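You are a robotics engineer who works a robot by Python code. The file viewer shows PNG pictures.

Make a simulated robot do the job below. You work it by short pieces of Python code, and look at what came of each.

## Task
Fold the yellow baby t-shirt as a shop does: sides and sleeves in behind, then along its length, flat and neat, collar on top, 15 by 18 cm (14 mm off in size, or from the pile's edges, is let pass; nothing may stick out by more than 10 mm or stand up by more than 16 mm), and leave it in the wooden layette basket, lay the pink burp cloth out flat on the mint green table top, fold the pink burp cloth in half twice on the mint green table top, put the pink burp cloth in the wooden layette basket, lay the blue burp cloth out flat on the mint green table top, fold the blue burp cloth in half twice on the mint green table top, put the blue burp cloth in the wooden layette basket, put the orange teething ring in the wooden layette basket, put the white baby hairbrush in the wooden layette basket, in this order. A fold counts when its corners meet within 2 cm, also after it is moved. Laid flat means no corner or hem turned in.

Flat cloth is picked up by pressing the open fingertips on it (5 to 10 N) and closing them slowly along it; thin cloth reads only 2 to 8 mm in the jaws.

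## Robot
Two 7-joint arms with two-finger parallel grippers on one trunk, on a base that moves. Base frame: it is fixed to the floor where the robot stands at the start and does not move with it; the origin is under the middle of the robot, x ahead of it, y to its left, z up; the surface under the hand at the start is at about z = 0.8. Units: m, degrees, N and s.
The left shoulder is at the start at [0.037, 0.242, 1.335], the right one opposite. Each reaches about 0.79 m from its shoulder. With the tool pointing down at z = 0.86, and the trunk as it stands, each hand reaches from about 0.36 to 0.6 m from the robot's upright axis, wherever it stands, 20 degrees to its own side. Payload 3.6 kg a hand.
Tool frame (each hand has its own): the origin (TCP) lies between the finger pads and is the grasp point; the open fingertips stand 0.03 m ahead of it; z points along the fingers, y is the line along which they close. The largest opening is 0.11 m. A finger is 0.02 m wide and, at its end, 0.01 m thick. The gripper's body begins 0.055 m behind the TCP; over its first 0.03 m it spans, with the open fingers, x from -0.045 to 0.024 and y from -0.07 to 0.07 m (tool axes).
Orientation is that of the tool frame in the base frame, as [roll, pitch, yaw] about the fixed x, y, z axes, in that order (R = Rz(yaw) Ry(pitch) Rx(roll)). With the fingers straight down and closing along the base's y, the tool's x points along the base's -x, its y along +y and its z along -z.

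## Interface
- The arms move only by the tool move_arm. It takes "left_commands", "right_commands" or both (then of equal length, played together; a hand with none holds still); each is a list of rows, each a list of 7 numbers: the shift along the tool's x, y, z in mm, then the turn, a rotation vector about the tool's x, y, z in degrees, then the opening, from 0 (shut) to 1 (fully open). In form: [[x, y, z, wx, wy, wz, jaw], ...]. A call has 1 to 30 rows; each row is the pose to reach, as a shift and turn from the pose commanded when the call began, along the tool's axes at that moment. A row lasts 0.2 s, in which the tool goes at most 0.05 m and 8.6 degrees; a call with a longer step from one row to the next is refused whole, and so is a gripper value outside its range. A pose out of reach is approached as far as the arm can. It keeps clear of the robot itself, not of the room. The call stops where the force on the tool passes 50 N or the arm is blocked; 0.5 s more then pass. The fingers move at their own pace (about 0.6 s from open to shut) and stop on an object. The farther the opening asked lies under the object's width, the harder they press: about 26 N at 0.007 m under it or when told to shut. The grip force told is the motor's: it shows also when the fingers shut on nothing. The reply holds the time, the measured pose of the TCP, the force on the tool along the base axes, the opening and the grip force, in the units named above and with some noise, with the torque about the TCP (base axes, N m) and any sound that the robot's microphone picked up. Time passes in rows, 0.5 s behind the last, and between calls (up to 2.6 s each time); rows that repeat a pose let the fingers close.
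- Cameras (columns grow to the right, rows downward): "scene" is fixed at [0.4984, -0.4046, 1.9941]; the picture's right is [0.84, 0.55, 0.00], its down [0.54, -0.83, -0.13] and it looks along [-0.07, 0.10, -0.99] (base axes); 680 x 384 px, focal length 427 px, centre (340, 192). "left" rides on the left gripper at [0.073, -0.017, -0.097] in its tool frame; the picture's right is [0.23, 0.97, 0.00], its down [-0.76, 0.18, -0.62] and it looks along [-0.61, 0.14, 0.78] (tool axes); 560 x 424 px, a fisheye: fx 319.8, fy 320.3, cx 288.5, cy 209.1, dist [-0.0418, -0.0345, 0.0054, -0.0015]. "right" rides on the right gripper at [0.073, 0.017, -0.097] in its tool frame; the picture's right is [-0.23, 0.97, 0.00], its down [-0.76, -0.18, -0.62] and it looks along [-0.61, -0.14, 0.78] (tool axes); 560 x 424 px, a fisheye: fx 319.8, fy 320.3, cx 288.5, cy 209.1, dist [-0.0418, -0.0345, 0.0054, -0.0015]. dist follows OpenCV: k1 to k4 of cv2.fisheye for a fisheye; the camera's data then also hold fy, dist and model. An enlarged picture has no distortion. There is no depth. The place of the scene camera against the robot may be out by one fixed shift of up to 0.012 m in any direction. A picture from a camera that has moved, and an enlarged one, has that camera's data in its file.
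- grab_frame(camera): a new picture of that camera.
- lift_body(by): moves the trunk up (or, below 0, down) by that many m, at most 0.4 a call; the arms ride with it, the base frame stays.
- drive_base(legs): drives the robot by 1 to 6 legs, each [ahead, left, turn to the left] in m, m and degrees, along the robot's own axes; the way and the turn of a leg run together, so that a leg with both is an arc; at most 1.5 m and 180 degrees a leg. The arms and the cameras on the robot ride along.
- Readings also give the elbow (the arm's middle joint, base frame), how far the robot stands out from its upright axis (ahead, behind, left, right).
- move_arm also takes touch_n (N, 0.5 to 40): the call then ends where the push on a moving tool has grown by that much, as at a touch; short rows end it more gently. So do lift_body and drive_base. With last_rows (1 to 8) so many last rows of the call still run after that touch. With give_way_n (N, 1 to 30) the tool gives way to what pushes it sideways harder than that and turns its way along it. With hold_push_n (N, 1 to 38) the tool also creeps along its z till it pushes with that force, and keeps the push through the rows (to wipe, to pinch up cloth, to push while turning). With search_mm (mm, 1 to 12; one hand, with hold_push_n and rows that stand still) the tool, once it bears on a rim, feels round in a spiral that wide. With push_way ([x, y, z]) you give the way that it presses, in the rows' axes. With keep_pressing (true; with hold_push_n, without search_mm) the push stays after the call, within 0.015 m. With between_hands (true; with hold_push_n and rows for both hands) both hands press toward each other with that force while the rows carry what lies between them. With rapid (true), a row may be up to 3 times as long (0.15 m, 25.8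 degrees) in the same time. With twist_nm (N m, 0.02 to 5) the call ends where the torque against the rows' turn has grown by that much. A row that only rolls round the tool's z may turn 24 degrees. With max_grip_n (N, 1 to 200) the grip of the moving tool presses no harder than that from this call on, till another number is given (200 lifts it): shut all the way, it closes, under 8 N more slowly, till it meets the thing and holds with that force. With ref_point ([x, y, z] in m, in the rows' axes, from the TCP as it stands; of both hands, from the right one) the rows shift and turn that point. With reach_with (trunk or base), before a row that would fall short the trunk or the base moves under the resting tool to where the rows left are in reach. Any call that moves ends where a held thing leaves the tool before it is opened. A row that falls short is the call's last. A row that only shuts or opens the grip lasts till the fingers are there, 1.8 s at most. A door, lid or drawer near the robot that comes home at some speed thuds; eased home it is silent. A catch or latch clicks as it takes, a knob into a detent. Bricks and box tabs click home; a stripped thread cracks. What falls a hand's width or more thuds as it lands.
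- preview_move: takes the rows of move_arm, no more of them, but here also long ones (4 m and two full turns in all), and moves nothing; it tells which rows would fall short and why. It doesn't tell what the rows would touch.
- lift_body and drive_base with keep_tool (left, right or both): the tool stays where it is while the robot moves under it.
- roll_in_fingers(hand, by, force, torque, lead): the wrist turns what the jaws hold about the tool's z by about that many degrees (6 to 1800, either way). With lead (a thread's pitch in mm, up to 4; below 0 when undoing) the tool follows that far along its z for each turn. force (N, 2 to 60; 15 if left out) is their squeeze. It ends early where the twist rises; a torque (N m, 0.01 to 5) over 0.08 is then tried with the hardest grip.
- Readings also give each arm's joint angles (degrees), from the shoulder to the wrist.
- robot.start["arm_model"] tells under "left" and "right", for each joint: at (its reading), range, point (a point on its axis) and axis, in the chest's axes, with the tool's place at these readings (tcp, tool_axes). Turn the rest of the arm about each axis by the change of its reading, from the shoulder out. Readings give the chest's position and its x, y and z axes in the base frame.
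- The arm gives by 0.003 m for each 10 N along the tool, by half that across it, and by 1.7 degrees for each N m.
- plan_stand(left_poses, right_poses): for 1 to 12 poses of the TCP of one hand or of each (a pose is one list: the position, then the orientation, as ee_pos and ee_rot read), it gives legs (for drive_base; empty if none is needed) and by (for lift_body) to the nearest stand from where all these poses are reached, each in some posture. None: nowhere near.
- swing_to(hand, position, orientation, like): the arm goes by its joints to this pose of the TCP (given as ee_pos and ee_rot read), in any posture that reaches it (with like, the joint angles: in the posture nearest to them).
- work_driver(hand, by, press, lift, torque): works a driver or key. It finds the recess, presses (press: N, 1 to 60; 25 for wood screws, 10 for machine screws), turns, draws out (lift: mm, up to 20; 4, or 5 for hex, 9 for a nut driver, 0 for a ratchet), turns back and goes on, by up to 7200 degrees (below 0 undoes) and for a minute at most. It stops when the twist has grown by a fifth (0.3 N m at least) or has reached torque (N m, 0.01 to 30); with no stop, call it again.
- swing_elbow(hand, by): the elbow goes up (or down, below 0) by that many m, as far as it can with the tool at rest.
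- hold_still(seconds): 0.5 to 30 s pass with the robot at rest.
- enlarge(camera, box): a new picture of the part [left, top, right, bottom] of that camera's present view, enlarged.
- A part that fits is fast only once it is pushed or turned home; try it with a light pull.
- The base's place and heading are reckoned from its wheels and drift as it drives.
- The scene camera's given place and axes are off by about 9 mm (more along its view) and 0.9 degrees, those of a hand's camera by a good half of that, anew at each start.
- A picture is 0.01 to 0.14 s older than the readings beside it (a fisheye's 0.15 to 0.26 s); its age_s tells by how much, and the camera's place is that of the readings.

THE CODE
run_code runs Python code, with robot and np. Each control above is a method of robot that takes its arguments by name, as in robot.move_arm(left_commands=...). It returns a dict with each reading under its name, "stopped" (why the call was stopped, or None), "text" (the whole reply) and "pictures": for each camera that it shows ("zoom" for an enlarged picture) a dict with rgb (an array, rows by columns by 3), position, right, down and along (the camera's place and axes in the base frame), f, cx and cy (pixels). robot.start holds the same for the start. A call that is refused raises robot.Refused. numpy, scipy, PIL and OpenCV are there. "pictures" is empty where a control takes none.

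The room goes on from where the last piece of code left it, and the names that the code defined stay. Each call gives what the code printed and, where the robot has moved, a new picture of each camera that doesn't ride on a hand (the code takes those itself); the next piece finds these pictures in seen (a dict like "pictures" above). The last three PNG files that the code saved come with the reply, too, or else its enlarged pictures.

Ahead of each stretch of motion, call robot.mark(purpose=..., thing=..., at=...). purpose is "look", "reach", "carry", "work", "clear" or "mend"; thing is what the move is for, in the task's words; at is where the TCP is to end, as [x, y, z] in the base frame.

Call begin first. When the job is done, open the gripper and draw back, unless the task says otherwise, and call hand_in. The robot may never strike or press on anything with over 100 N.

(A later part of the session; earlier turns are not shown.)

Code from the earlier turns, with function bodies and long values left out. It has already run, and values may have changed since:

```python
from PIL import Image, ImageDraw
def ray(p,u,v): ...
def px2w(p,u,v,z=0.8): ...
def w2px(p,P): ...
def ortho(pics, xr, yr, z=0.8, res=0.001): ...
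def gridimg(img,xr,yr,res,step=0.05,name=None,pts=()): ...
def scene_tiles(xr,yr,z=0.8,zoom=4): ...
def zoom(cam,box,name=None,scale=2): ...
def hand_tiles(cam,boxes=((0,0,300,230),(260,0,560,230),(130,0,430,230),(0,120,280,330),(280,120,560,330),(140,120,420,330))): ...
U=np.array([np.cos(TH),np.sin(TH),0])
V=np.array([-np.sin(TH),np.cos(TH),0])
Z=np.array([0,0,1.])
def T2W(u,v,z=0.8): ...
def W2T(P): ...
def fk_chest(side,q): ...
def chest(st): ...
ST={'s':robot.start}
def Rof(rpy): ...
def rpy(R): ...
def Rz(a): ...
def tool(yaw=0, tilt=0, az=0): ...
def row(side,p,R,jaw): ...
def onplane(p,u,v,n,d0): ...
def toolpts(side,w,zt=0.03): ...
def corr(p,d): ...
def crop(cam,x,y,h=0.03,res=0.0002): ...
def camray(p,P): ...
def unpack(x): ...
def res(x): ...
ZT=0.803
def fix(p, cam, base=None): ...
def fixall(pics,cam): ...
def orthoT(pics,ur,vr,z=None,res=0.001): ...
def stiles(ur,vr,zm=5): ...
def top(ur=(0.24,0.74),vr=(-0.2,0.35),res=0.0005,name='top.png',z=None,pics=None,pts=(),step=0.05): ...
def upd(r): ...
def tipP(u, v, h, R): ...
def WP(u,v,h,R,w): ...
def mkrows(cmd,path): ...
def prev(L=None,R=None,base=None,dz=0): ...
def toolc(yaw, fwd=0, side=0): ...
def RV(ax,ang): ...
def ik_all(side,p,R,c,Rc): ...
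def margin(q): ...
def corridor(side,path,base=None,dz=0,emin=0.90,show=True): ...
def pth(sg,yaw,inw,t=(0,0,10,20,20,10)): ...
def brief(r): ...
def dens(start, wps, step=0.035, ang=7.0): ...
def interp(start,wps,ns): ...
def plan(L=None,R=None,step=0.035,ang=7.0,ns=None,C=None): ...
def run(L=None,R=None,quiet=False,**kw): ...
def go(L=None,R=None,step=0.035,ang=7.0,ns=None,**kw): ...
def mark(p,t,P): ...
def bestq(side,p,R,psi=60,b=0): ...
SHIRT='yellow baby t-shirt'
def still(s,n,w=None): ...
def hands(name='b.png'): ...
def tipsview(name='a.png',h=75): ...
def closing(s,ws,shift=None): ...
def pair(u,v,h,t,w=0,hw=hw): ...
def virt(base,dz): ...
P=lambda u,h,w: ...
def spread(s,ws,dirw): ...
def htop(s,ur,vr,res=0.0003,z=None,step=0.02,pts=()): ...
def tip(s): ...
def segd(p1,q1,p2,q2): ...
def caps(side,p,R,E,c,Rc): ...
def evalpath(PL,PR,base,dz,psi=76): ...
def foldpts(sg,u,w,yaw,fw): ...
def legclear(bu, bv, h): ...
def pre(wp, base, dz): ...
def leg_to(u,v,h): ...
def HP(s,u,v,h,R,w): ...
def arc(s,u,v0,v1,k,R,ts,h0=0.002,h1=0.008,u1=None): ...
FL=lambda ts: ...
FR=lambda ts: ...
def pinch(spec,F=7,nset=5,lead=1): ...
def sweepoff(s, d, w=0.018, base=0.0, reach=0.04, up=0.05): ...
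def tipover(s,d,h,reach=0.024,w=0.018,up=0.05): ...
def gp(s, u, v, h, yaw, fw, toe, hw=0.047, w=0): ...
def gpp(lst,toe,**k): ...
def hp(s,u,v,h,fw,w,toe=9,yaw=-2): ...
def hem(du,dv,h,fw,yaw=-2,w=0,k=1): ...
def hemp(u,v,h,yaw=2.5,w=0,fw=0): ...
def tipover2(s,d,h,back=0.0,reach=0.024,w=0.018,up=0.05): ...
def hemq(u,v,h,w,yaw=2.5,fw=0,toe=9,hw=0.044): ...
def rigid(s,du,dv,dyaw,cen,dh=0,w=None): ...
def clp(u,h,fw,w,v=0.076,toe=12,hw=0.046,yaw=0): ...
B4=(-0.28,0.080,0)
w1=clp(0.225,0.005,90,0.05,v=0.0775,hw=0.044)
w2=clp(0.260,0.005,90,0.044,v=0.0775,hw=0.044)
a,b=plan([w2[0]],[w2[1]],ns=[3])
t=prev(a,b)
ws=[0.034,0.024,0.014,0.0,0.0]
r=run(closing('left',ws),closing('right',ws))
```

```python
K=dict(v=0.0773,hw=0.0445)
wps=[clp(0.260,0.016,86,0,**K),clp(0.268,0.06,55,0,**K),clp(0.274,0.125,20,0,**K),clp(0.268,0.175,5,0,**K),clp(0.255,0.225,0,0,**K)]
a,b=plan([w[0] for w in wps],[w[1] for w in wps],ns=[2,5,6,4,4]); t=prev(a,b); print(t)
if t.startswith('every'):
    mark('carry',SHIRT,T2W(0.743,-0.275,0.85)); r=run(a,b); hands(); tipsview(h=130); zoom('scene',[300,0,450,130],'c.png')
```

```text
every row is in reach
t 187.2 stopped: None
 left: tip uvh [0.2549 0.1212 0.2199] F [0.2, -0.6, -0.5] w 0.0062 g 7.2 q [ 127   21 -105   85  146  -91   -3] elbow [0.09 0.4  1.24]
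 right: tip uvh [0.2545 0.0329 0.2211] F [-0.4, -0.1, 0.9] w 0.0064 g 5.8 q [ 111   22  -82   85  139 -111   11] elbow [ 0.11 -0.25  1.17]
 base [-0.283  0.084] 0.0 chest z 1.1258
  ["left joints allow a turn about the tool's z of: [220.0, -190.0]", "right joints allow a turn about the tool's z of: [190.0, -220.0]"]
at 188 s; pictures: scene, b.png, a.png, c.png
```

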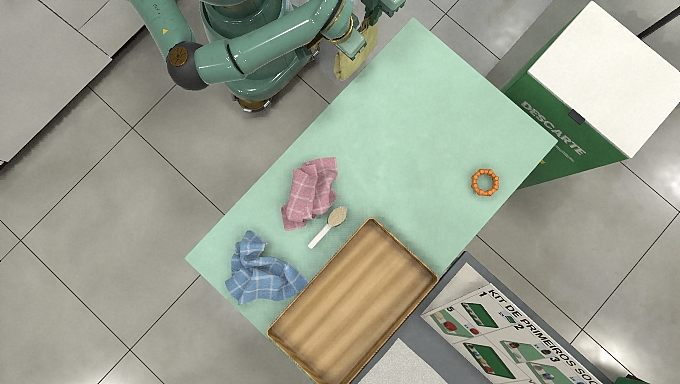

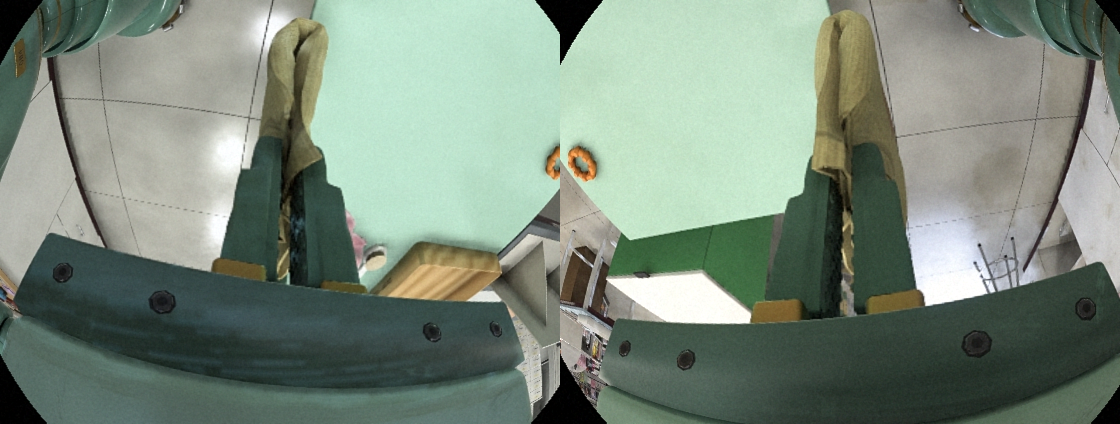

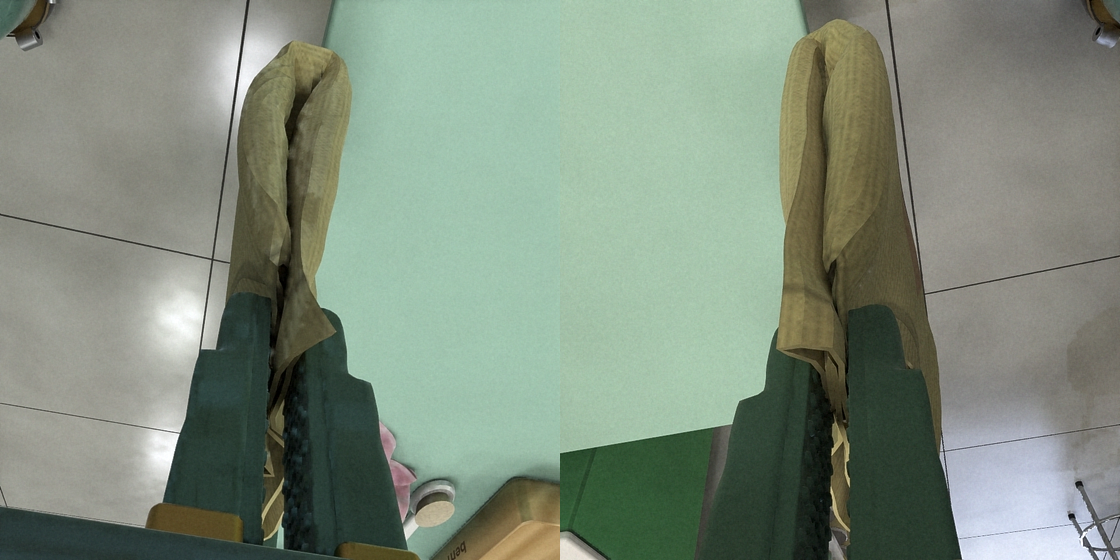

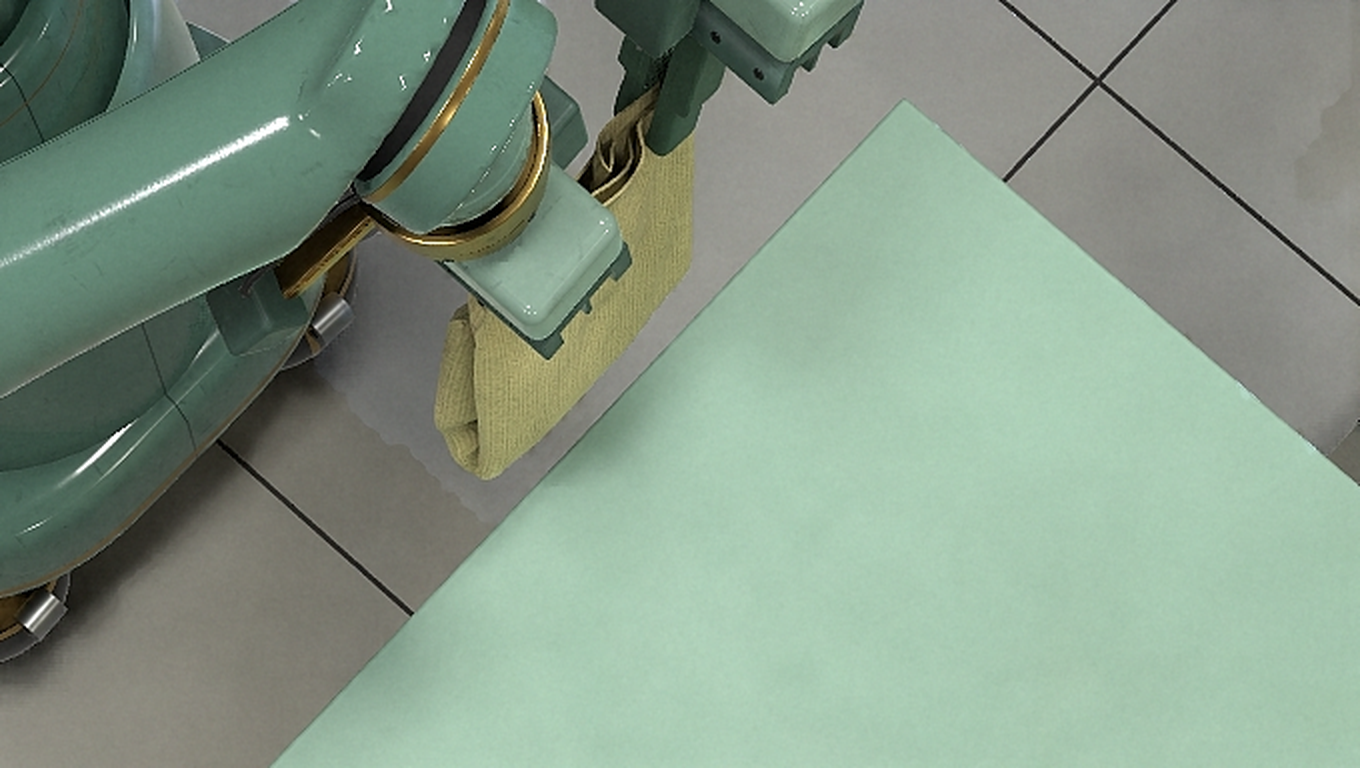

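```python
B5=(0.072,-0.313,0)
r=upd(robot.drive_base(legs=[leg_to(*B5)])); brief(r)
hands(); top(ur=(0.5,0.85),vr=(-0.65,-0.15),res=0.0005)
Image.fromarray(np.hstack([htop('left',(0.52,0.86),(-0.45,-0.17),res=0.0005,z=ZT+0.055),htop('right',(0.52,0.86),(-0.45,-0.17),res=0.0005,z=ZT+0.055)])).save('a.png')
```

```text
t 194.5 stopped: None
 left: tip uvh [ 0.6165 -0.2945  0.2201] F [0.1, -0.6, -0.4] w 0.0062 g 6.8 q [ 127   21 -105   85  146  -91   -3] elbow [ 0.45 -0.01  1.24]
 right: tip uvh [ 0.6157 -0.3833  0.2208] F [-0.3, -0.1, 0.7] w 0.0064 g 6.4 q [ 111   22  -82   85  139 -111   11] elbow [ 0.47 -0.67  1.18]
 base [ 0.081 -0.337] -0.3 chest z 1.1257
at 195 s; pictures: scene, b.png, top.png, a.png
```

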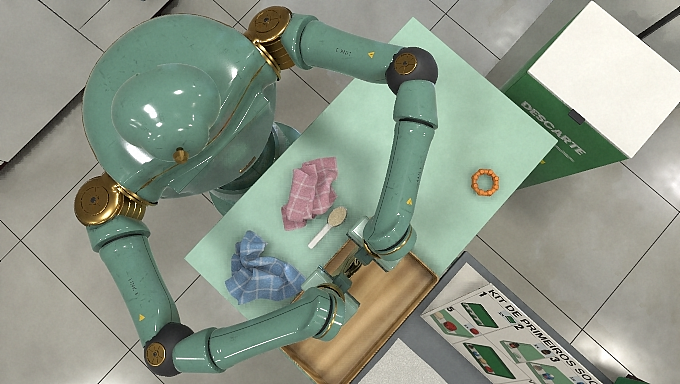

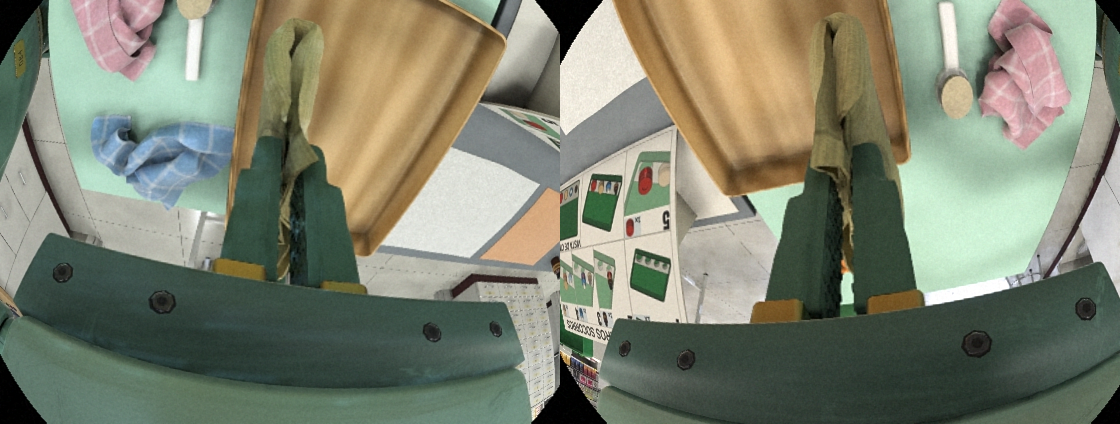

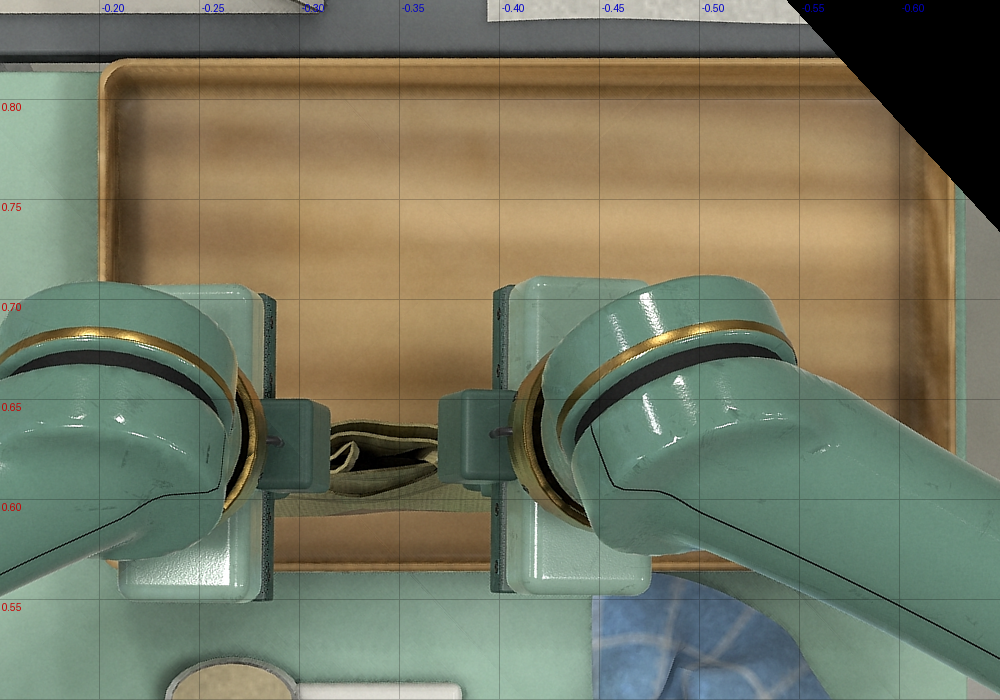

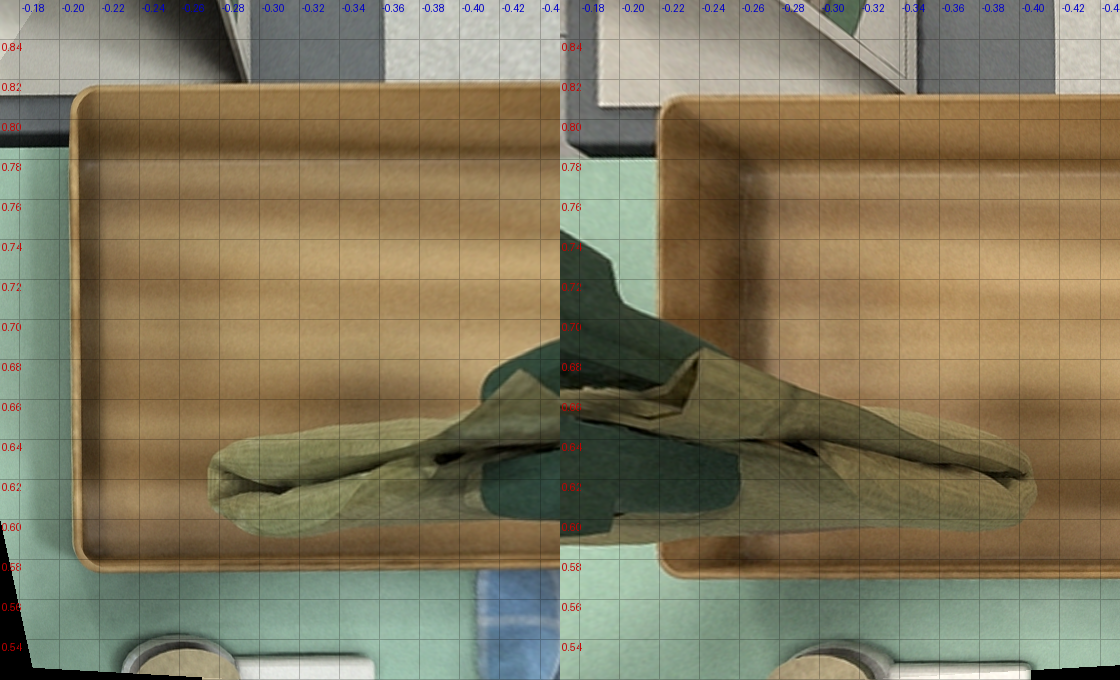

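```python
K=dict(v=-0.322,hw=0.0445)
pts=[(0.613,0.185,0),(0.616,0.162,0),(0.627,0.147,1),(0.652,0.126,3),(0.682,0.097,5),(0.712,0.066,7),(0.734,0.040,8),(0.745,0.024,8)]
wps=[clp(u,h,f,0,**K) for u,h,f in pts]
a,b=plan([w[0] for w in wps],[w[1] for w in wps],ns=[3,2,2,2,3,3,3,2]); t=prev(a,b); print(t)
if t.startswith('every'):
    r=run(a[:15],b[:15]); hands(); top(ur=(0.5,0.85),vr=(-0.55,-0.15),res=0.0005)
    zs=[zoom('left',[100,0,400,250]),zoom('right',[180,0,480,250])]; Image.fromarray(np.hstack([z['rgb'] for z in zs])).save('a.png')
```

```text
every row is in reach
t 198.1 stopped: None
 left: tip uvh [ 0.7115 -0.2777  0.061 ] F [0.2, -0.5, -0.2] w 0.0062 g 6.9 q [ 106   17 -106   67  123  -76  -21] elbow [ 0.48 -0.04  1.13]
 right: tip uvh [ 0.7115 -0.3668  0.0626] F [-0.6, 0.3, 1.1] w 0.0064 g 6.4 q [ 92  12 -80  63 109 -94 -13] elbow [ 0.48 -0.62  1.07]
 base [ 0.081 -0.337] -0.3 chest z 1.1258
  ["left joints allow a turn about the tool's z of: [160.0, -210.0]", "right joints allow a turn about the tool's z of: [210.0, -160.0]"]
at 198 s; pictures: scene, b.png, top.png, a.png
```

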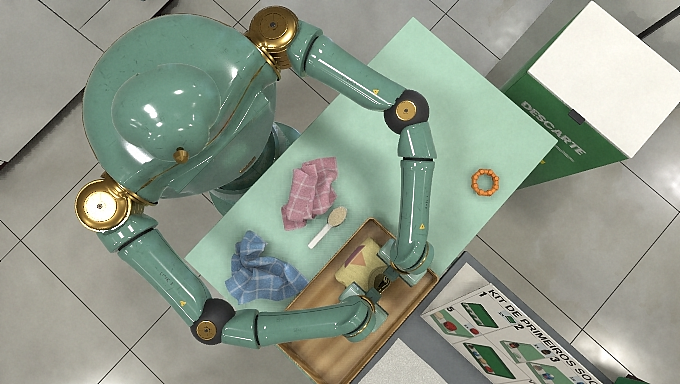

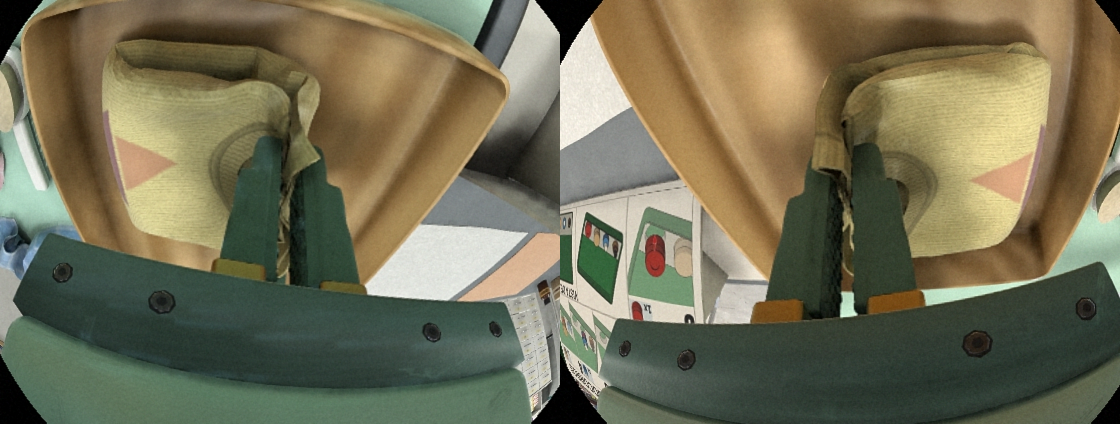

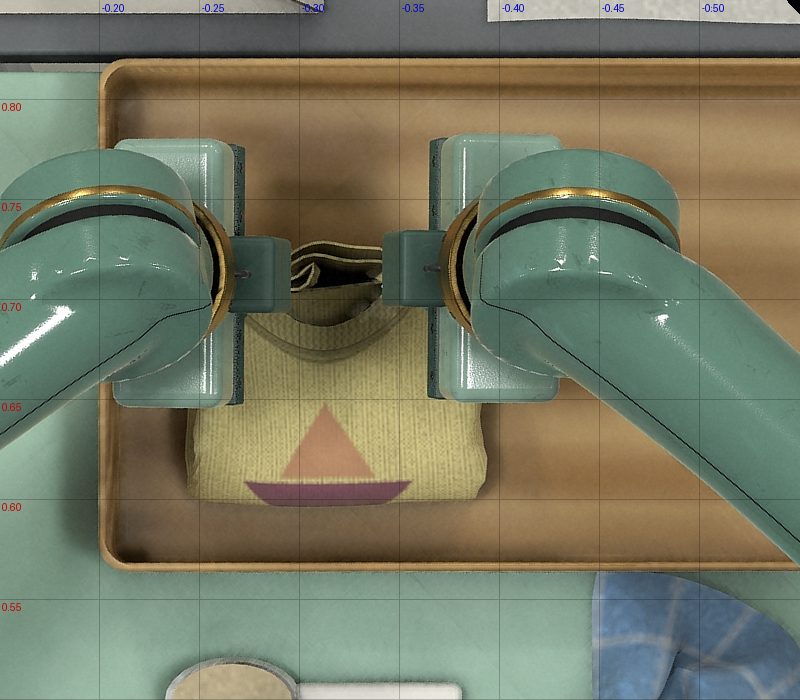

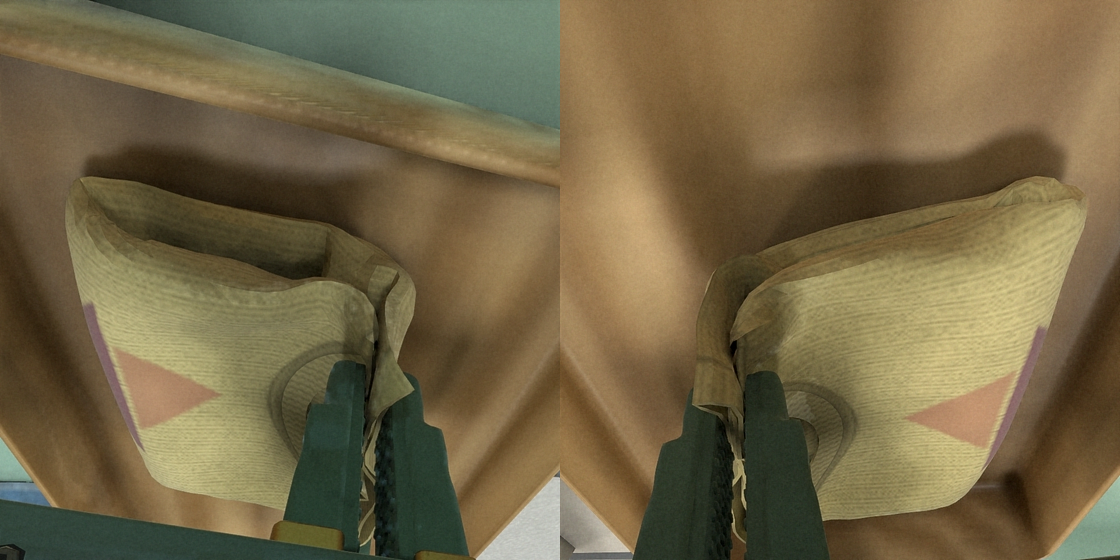

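```python
pts=[(0.733,0.041,7,0),(0.744,0.026,7,0)]
wps=[clp(u,h,f,w,**K) for u,h,f,w in pts]
a,b=plan([w[0] for w in wps],[w[1] for w in wps],ns=[3,2]); t=prev(a,b); print(t)
if t.startswith('every'):
    r=run(a,b); hands(); top(ur=(0.5,0.85),vr=(-0.55,-0.15),res=0.0005)
    zs=[zoom('left',[100,30,380,250]),zoom('right',[200,30,480,250])]; Image.fromarray(np.hstack([z['rgb'] for z in zs])).save('a.png')
```

```text
every row is in reach
t 199.9 stopped: None
 left: tip uvh [ 0.7438 -0.2769  0.0217] F [0.2, -0.3, -0.1] w 0.0062 g 6.7 q [  99   11 -103   52  123  -76  -30] elbow [ 0.48 -0.07  1.1 ]
 right: tip uvh [ 0.7442 -0.3661  0.0227] F [-1.2, 0.5, 1.1] w 0.0064 g 6.1 q [ 89   3 -79  43 106 -90 -26] elbow [ 0.48 -0.57  1.06]
 base [ 0.081 -0.337] -0.3 chest z 1.1258
  ["left joints allow a turn about the tool's z of: [140.0, -220.0]", "right joints allow a turn about the tool's z of: [200.0, -140.0]"]
at 200 s; pictures: scene, b.png, top.png, a.png
```

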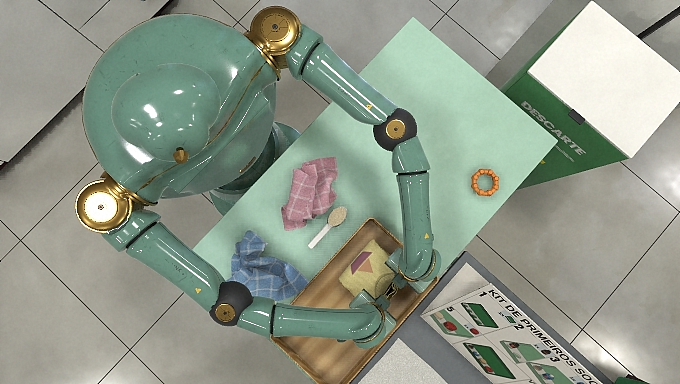

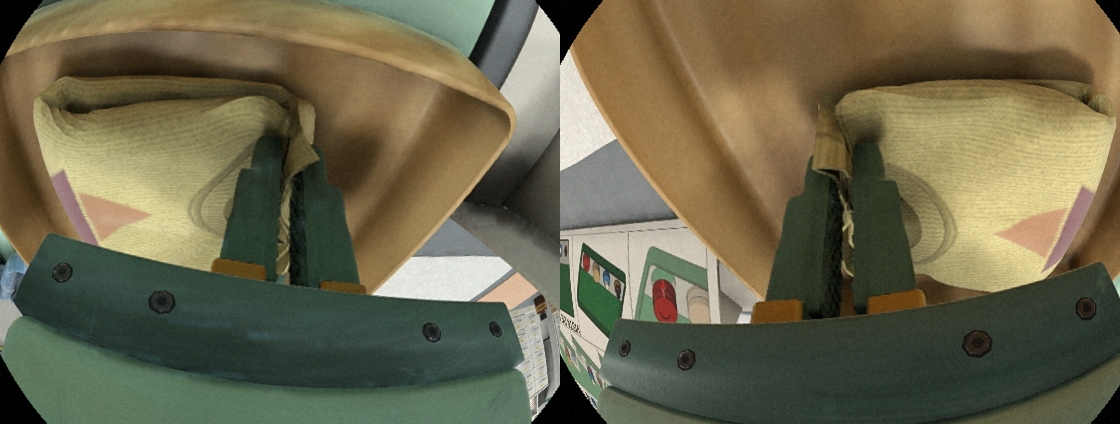

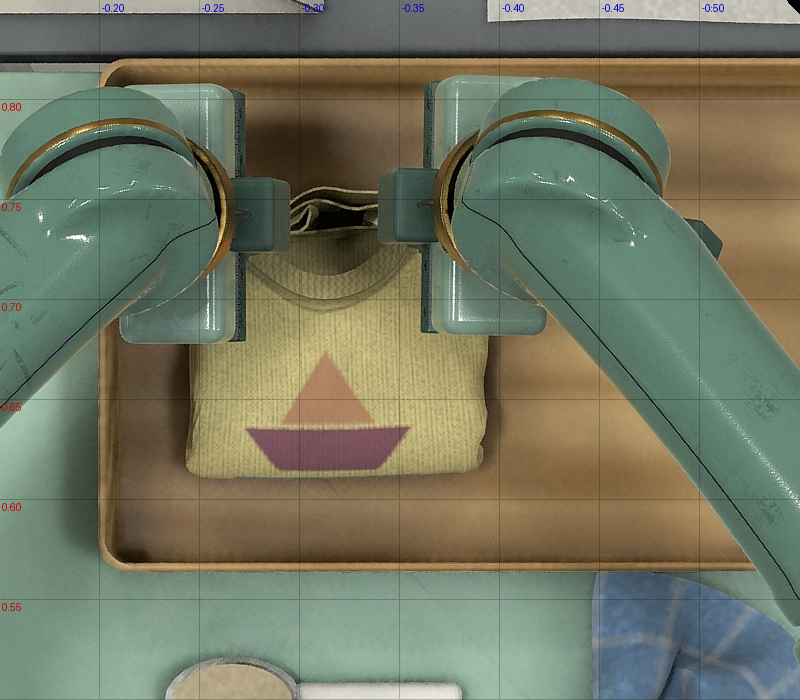

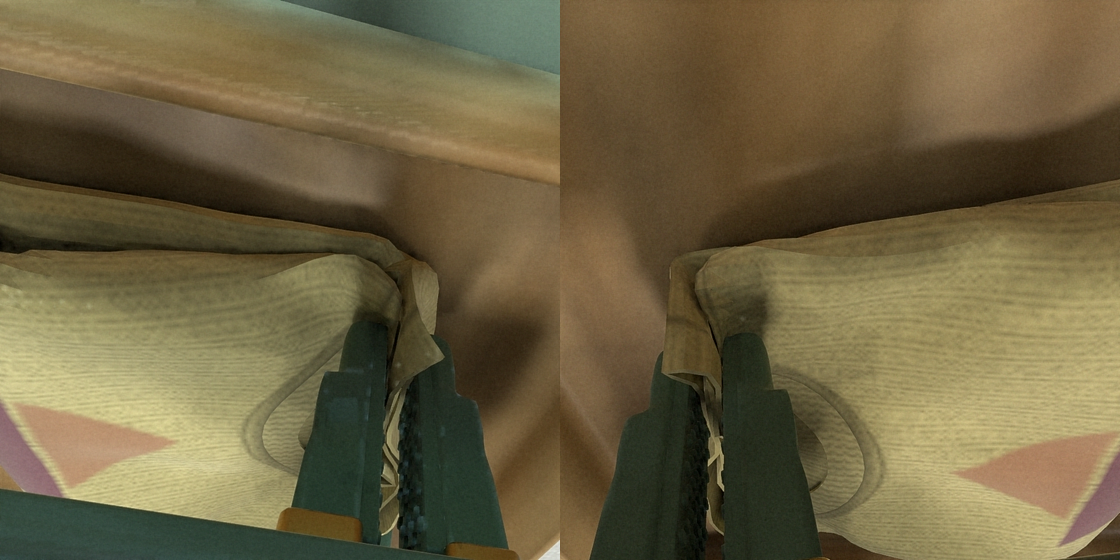

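```python
pts=[(0.753,0.028,9,0.024),(0.767,0.033,12,0.024),(0.773,0.042,14,0.024),(0.768,0.085,14,0.024)]
wps=[clp(u,h,f,w,**K) for u,h,f,w in pts]
a,b=plan([w[0] for w in wps],[w[1] for w in wps],ns=[2,3,2,3]); t=prev(a,b); print(t)
if t.startswith('every'):
    mark('clear',SHIRT,a[-1][0]); r=run(a,b); hands(); top(ur=(0.5,0.85),vr=(-0.55,-0.15),res=0.0005)
    zs=[zoom('left',[60,0,380,250]),zoom('right',[200,0,520,250])]; Image.fromarray(np.hstack([z['rgb'] for z in zs])).save('a.png')
```

```text
every row is in reach
t 202.5 stopped: None
 left: tip uvh [ 0.7684 -0.2773  0.0798] F [0.4, -0.5, -0.6] w 0.0244 g 0.1 q [ 105   12 -104   55  120  -74  -28] elbow [ 0.48 -0.06  1.13]
 right: tip uvh [ 0.7682 -0.3665  0.0813] F [-0.7, 0.0, 1.2] w 0.0244 g 0.1 q [ 94   6 -78  49 102 -89 -24] elbow [ 0.48 -0.58  1.08]
 base [ 0.081 -0.337] -0.3 chest z 1.1262
  ["left joints allow a turn about the tool's z of: [150.0, -220.0]", "right joints allow a turn about the tool's z of: [200.0, -150.0]"]
at 202 s; pictures: scene, b.png, top.png, a.png
```

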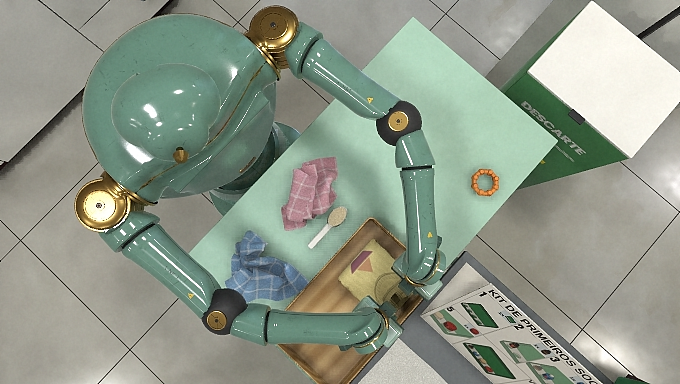

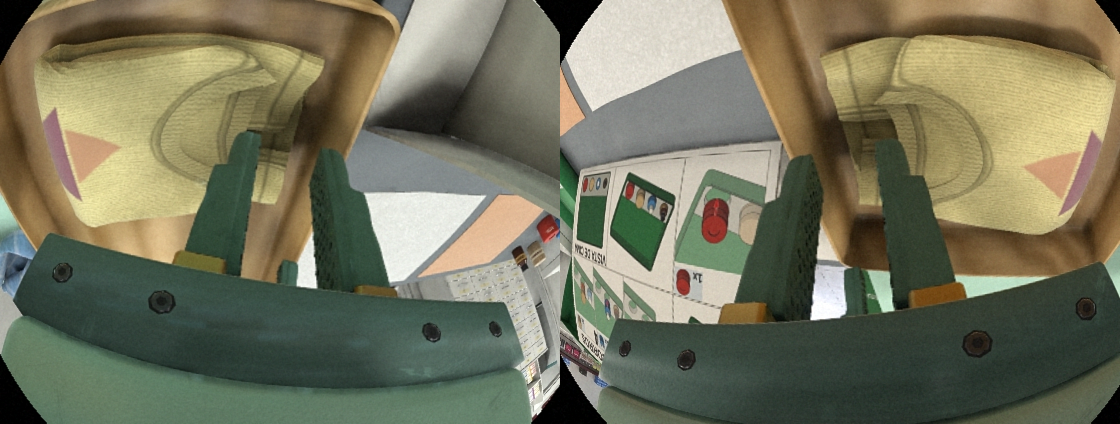

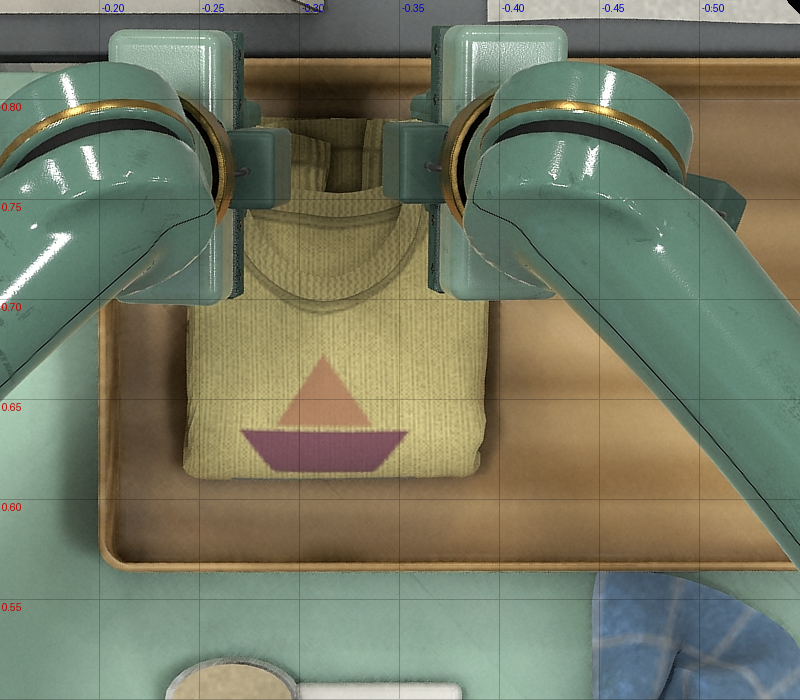

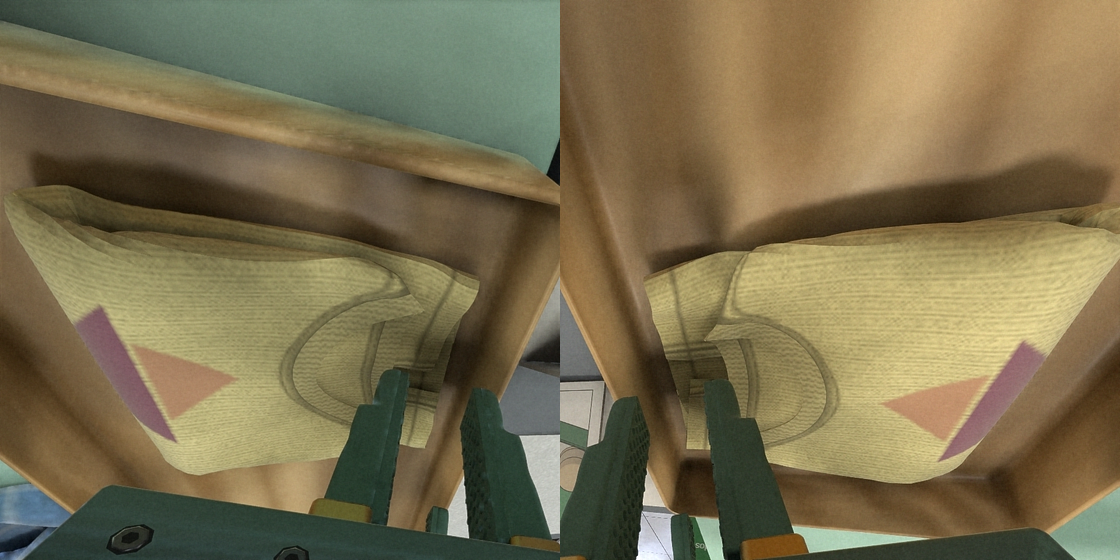

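```python
from scipy import ndimage as ndi
def hpics(s,ur,vr,n=2):
    base=robot.grab_frame(camera=s)['pictures'][s]; pics=[base]
    us=np.linspace(*ur,n+1); vs=np.linspace(*vr,n+1)
    for i in range(n):
        for j in range(n):
            A,B,Hh=np.meshgrid(np.linspace(us[i],us[i+1],6),np.linspace(vs[j],vs[j+1],6),[0,0.04]); uv=w2px(base,A[...,None]*U+B[...,None]*V+(ZT+Hh[...,None])*Z).reshape(-1,2)
            uv=uv[(uv[:,0]>0)&(uv[:,0]<560)&(uv[:,1]>0)&(uv[:,1]<320)]
            if len(uv)>1:
                u0,v0=uv.min(0);u1,v1=uv.max(0)
                if u1-u0>20 and v1-v0>20: pics.append(zoom(s,[u0,v0,u1,v1]))
    return fixall(pics,s)
def hp_(im): g=im.astype(np.float32).mean(2); return ndi.gaussian_filter(g,1.0)-ndi.gaussian_filter(g,5)
def stereo(PA,PB,ur,vr,hs,du=0,dv=0,res=0.0005,win=12):
    sc=[]
    for h in hs:
        A=hp_(orthoT(PA,ur,vr,ZT+h,res)); B=hp_(orthoT(PB,(ur[0]+du,ur[1]+du),(vr[0]+dv,vr[1]+dv),ZT+h,res))
        f=lambda x: ndi.gaussian_filter(x,win)
        sc.append(f(A*B)/np.sqrt(f(A*A)*f(B*B)+1e-3))
    sc=np.array(sc); return np.array(hs)[sc.argmax(0)],sc.max(0)
ur=(0.59,0.81); vr=(-0.42,-0.23)
PL=hpics('left',ur,vr); PR=hpics('right',ur,vr); PS=stiles(ur,vr,6)
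ims=[np.array(gridimg(orthoT(P,ur,vr,ZT+0.022,0.0005),ur,vr,0.0005,step=0.02)) for P in(PL,PR,PS)]
Image.fromarray(np.hstack(ims)).save('a.png')
hs=np.arange(0,0.046,0.001)
for du in(-0.004,-0.003,-0.002,-0.001,0,0.001):
    Hm,Sc=stereo(PL,PR,ur,vr,hs,du); print(du,Sc[120:380,60:320].mean())
```

```text
-0.004 0.29076263
-0.003 0.3628281
-0.002 0.37103248
-0.001 0.28216735
0 0.20949827
0.001 0.18368867
at 202 s; pictures: a.png
```

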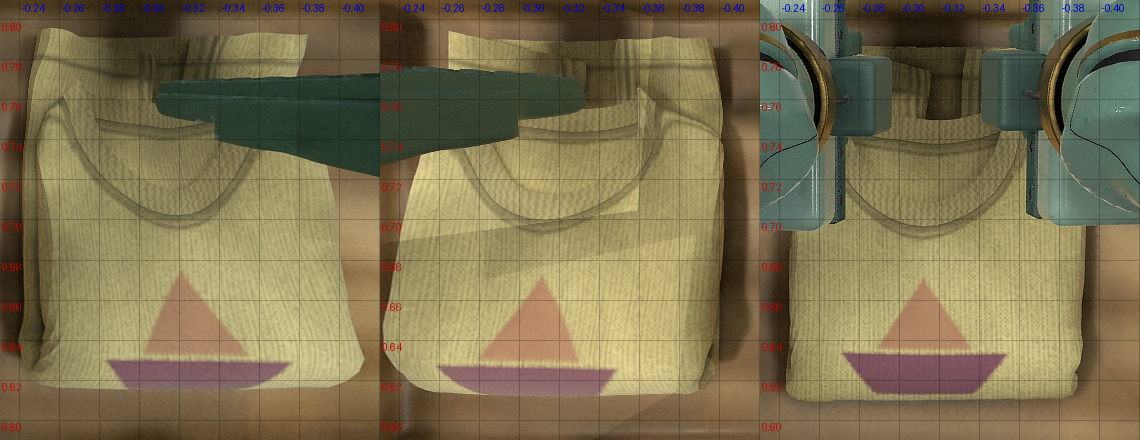

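```python
FLR=0.005
K=dict(v=-0.3195,hw=0.0445)
pts=[(0.72,0.07,5,0.05),(0.678,0.05,0,0.056),(0.680,FLR+0.021,0,0.056),(0.692,FLR+0.0185,0,0.056),(0.710,FLR+0.018,0,0.056)]
wps=[clp(u,h,f,w,toe=10,**K) for u,h,f,w in pts]
a,b=plan([w[0] for w in wps],[w[1] for w in wps],ns=[2,2,3,3,4]); t=prev(a,b); print(t)
def sview(name='a.png',ur=(0.57,0.83),vr=(-0.43,-0.21),z=0.012):
    ims=[np.array(gridimg(orthoT(P,ur,vr,ZT+z,0.0005),ur,vr,0.0005,step=0.02)) for P in(hpics('left',ur,vr,1),hpics('right',ur,vr,1),stiles(ur,vr,6))]
    Image.fromarray(np.hstack(ims)).save(name)
if t.startswith('every'):
    mark('mend',SHIRT,a[-1][0]); r=run(a,b); hands(); sview()
```

```text
every row is in reach
t 205.7 stopped: None
 left: tip uvh [ 0.7094 -0.2755  0.0185] F [-0.2, -0.6, -0.2] w 0.0564 g 0.0 q [ 100   11 -105   54  129  -82  -26] elbow [ 0.49 -0.07  1.1 ]
 right: tip uvh [ 0.7085 -0.3643  0.0197] F [-0.8, -0.1, 1.1] w 0.0565 g 0.6 q [ 89   4 -80  48 112 -97 -19] elbow [ 0.48 -0.58  1.06]
 base [ 0.081 -0.337] -0.3 chest z 1.1259
  ["left joints allow a turn about the tool's z of: [150.0, -210.0]", "right joints allow a turn about the tool's z of: [200.0, -150.0]"]
at 206 s; pictures: scene, b.png, a.png
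```

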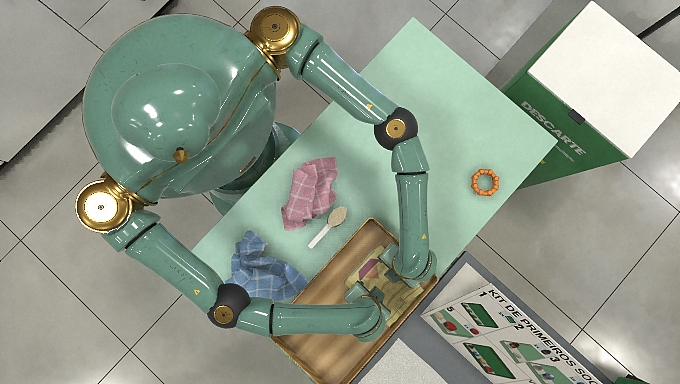

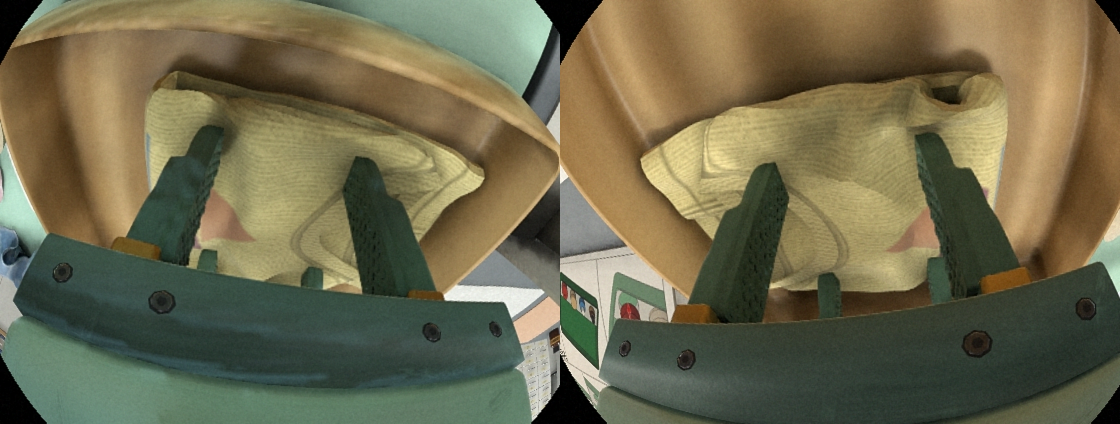

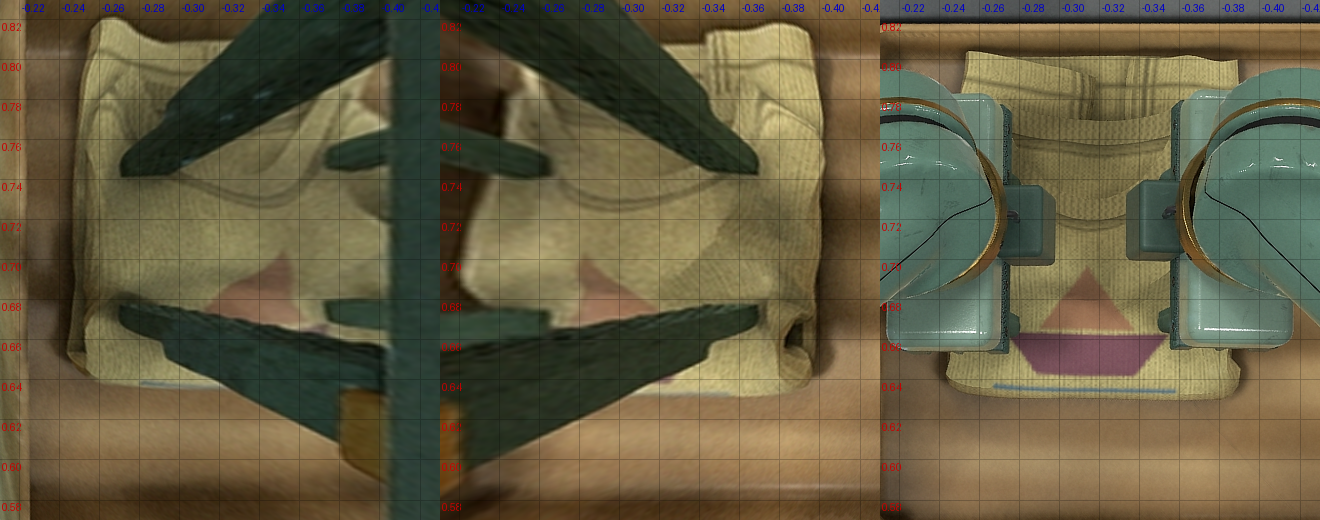

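```python
import inspect
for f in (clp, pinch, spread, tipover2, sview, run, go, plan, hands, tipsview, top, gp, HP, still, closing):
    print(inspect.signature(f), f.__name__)
brief(ST['s'])
sview('sv.png',(0.56,0.84),(-0.45,-0.19),ZT+0.02)
hands()
```

```text
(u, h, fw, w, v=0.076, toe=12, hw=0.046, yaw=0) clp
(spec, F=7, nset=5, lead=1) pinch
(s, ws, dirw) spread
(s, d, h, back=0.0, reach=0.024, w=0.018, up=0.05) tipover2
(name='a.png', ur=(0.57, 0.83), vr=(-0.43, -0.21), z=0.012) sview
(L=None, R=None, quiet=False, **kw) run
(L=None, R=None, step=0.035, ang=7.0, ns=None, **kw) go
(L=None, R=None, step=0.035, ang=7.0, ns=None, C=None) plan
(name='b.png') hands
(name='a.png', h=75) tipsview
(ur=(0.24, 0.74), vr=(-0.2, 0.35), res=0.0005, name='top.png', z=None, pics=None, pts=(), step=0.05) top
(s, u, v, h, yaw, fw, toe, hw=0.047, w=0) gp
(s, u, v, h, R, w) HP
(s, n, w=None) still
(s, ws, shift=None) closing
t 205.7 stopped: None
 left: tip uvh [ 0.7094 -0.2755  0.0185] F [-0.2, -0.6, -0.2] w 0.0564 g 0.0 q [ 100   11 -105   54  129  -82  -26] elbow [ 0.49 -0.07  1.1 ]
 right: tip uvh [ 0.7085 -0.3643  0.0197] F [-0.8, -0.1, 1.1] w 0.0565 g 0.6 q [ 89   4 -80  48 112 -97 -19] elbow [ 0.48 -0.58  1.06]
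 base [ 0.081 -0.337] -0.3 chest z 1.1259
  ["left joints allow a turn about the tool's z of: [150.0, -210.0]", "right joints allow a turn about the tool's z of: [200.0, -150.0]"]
at 206 s; pictures: sv.png, b.png
```

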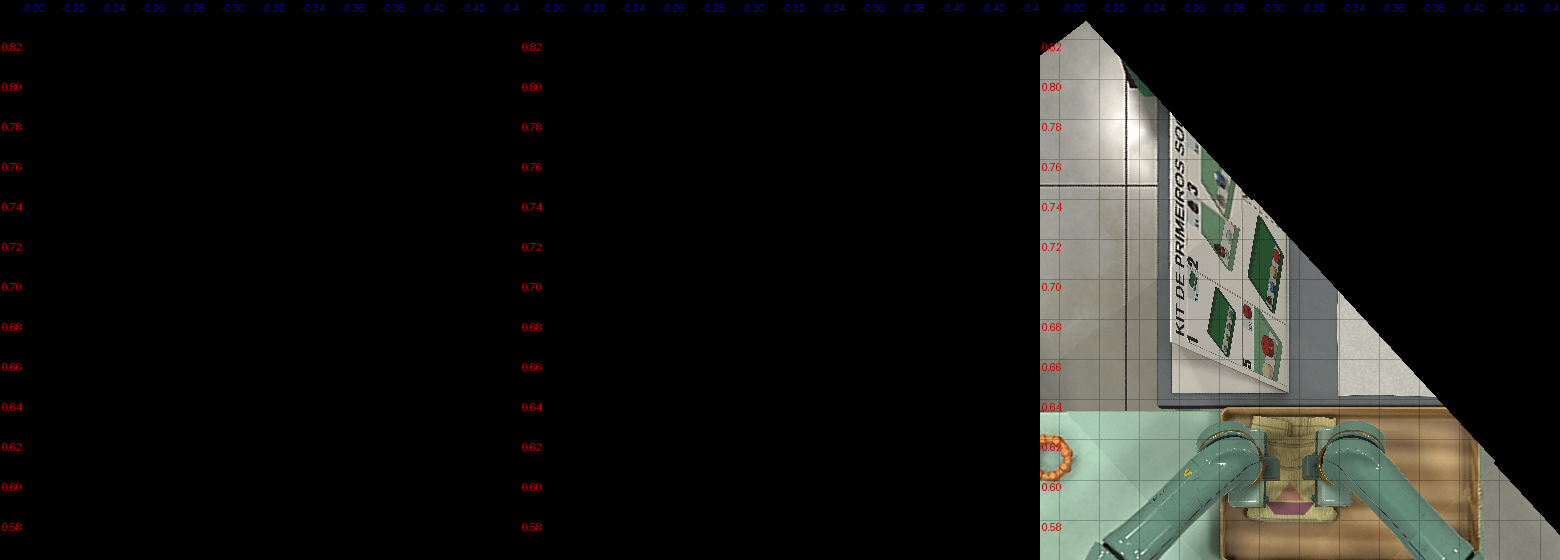

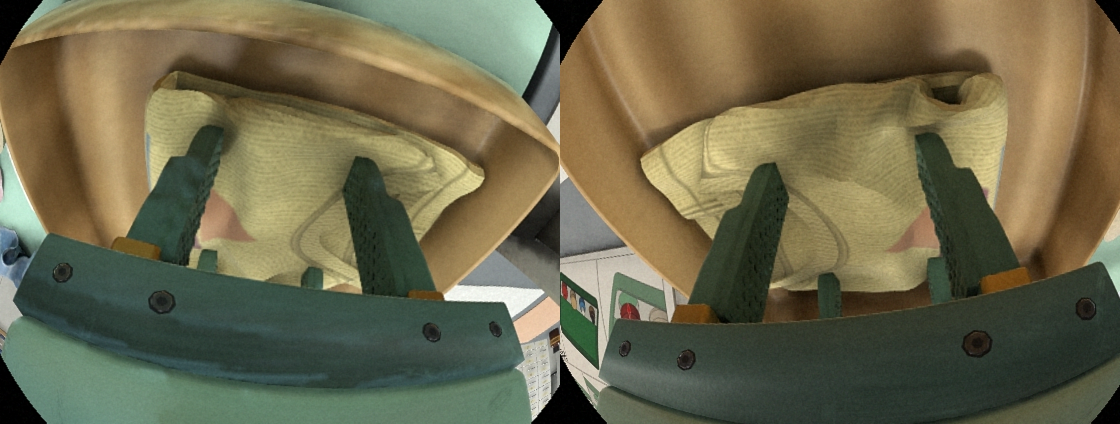

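```python
print(FLR)
sview('sv.png',(0.58,0.84),(-0.43,-0.20),0.016)
zoom('scene',None,'z.png') if False else None
```

```text
0.005
at 206 s; pictures: sv.png
```

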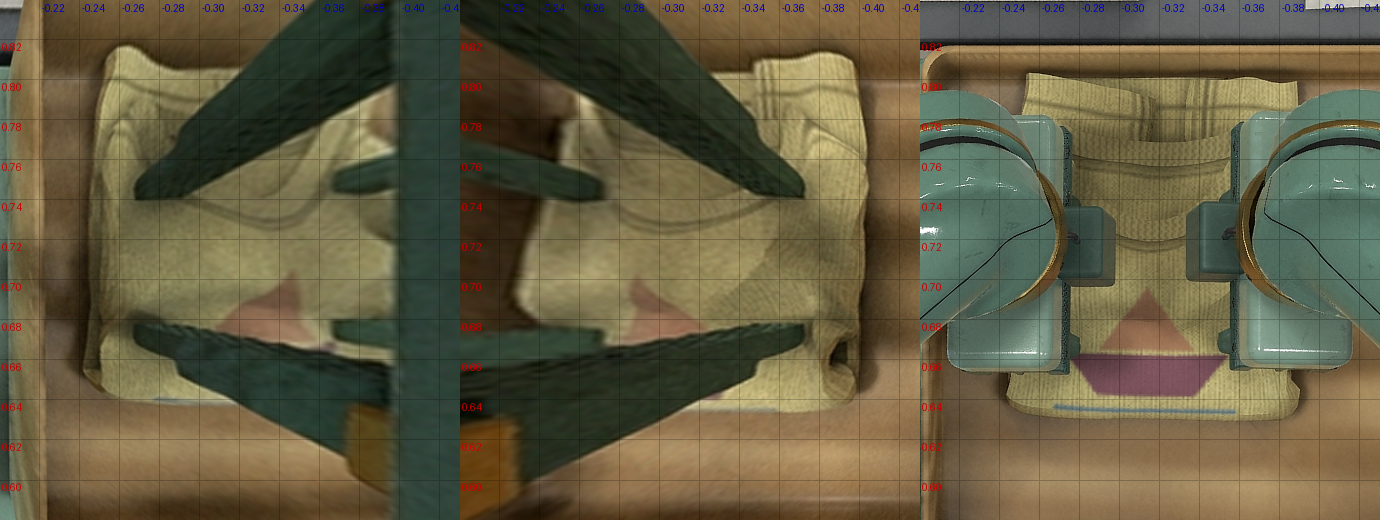

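```python
from PIL import Image
a=robot.enlarge(camera='left',box=[120,40,520,320])['pictures']['zoom']
b=robot.enlarge(camera='right',box=[60,40,460,320])['pictures']['zoom']
Image.fromarray(a['rgb']).save('a.png'); Image.fromarray(b['rgb']).save('b.png'); print(a['rgb'].shape)
```

```text
(560, 560, 3)
at 206 s; pictures: a.png, b.png
```

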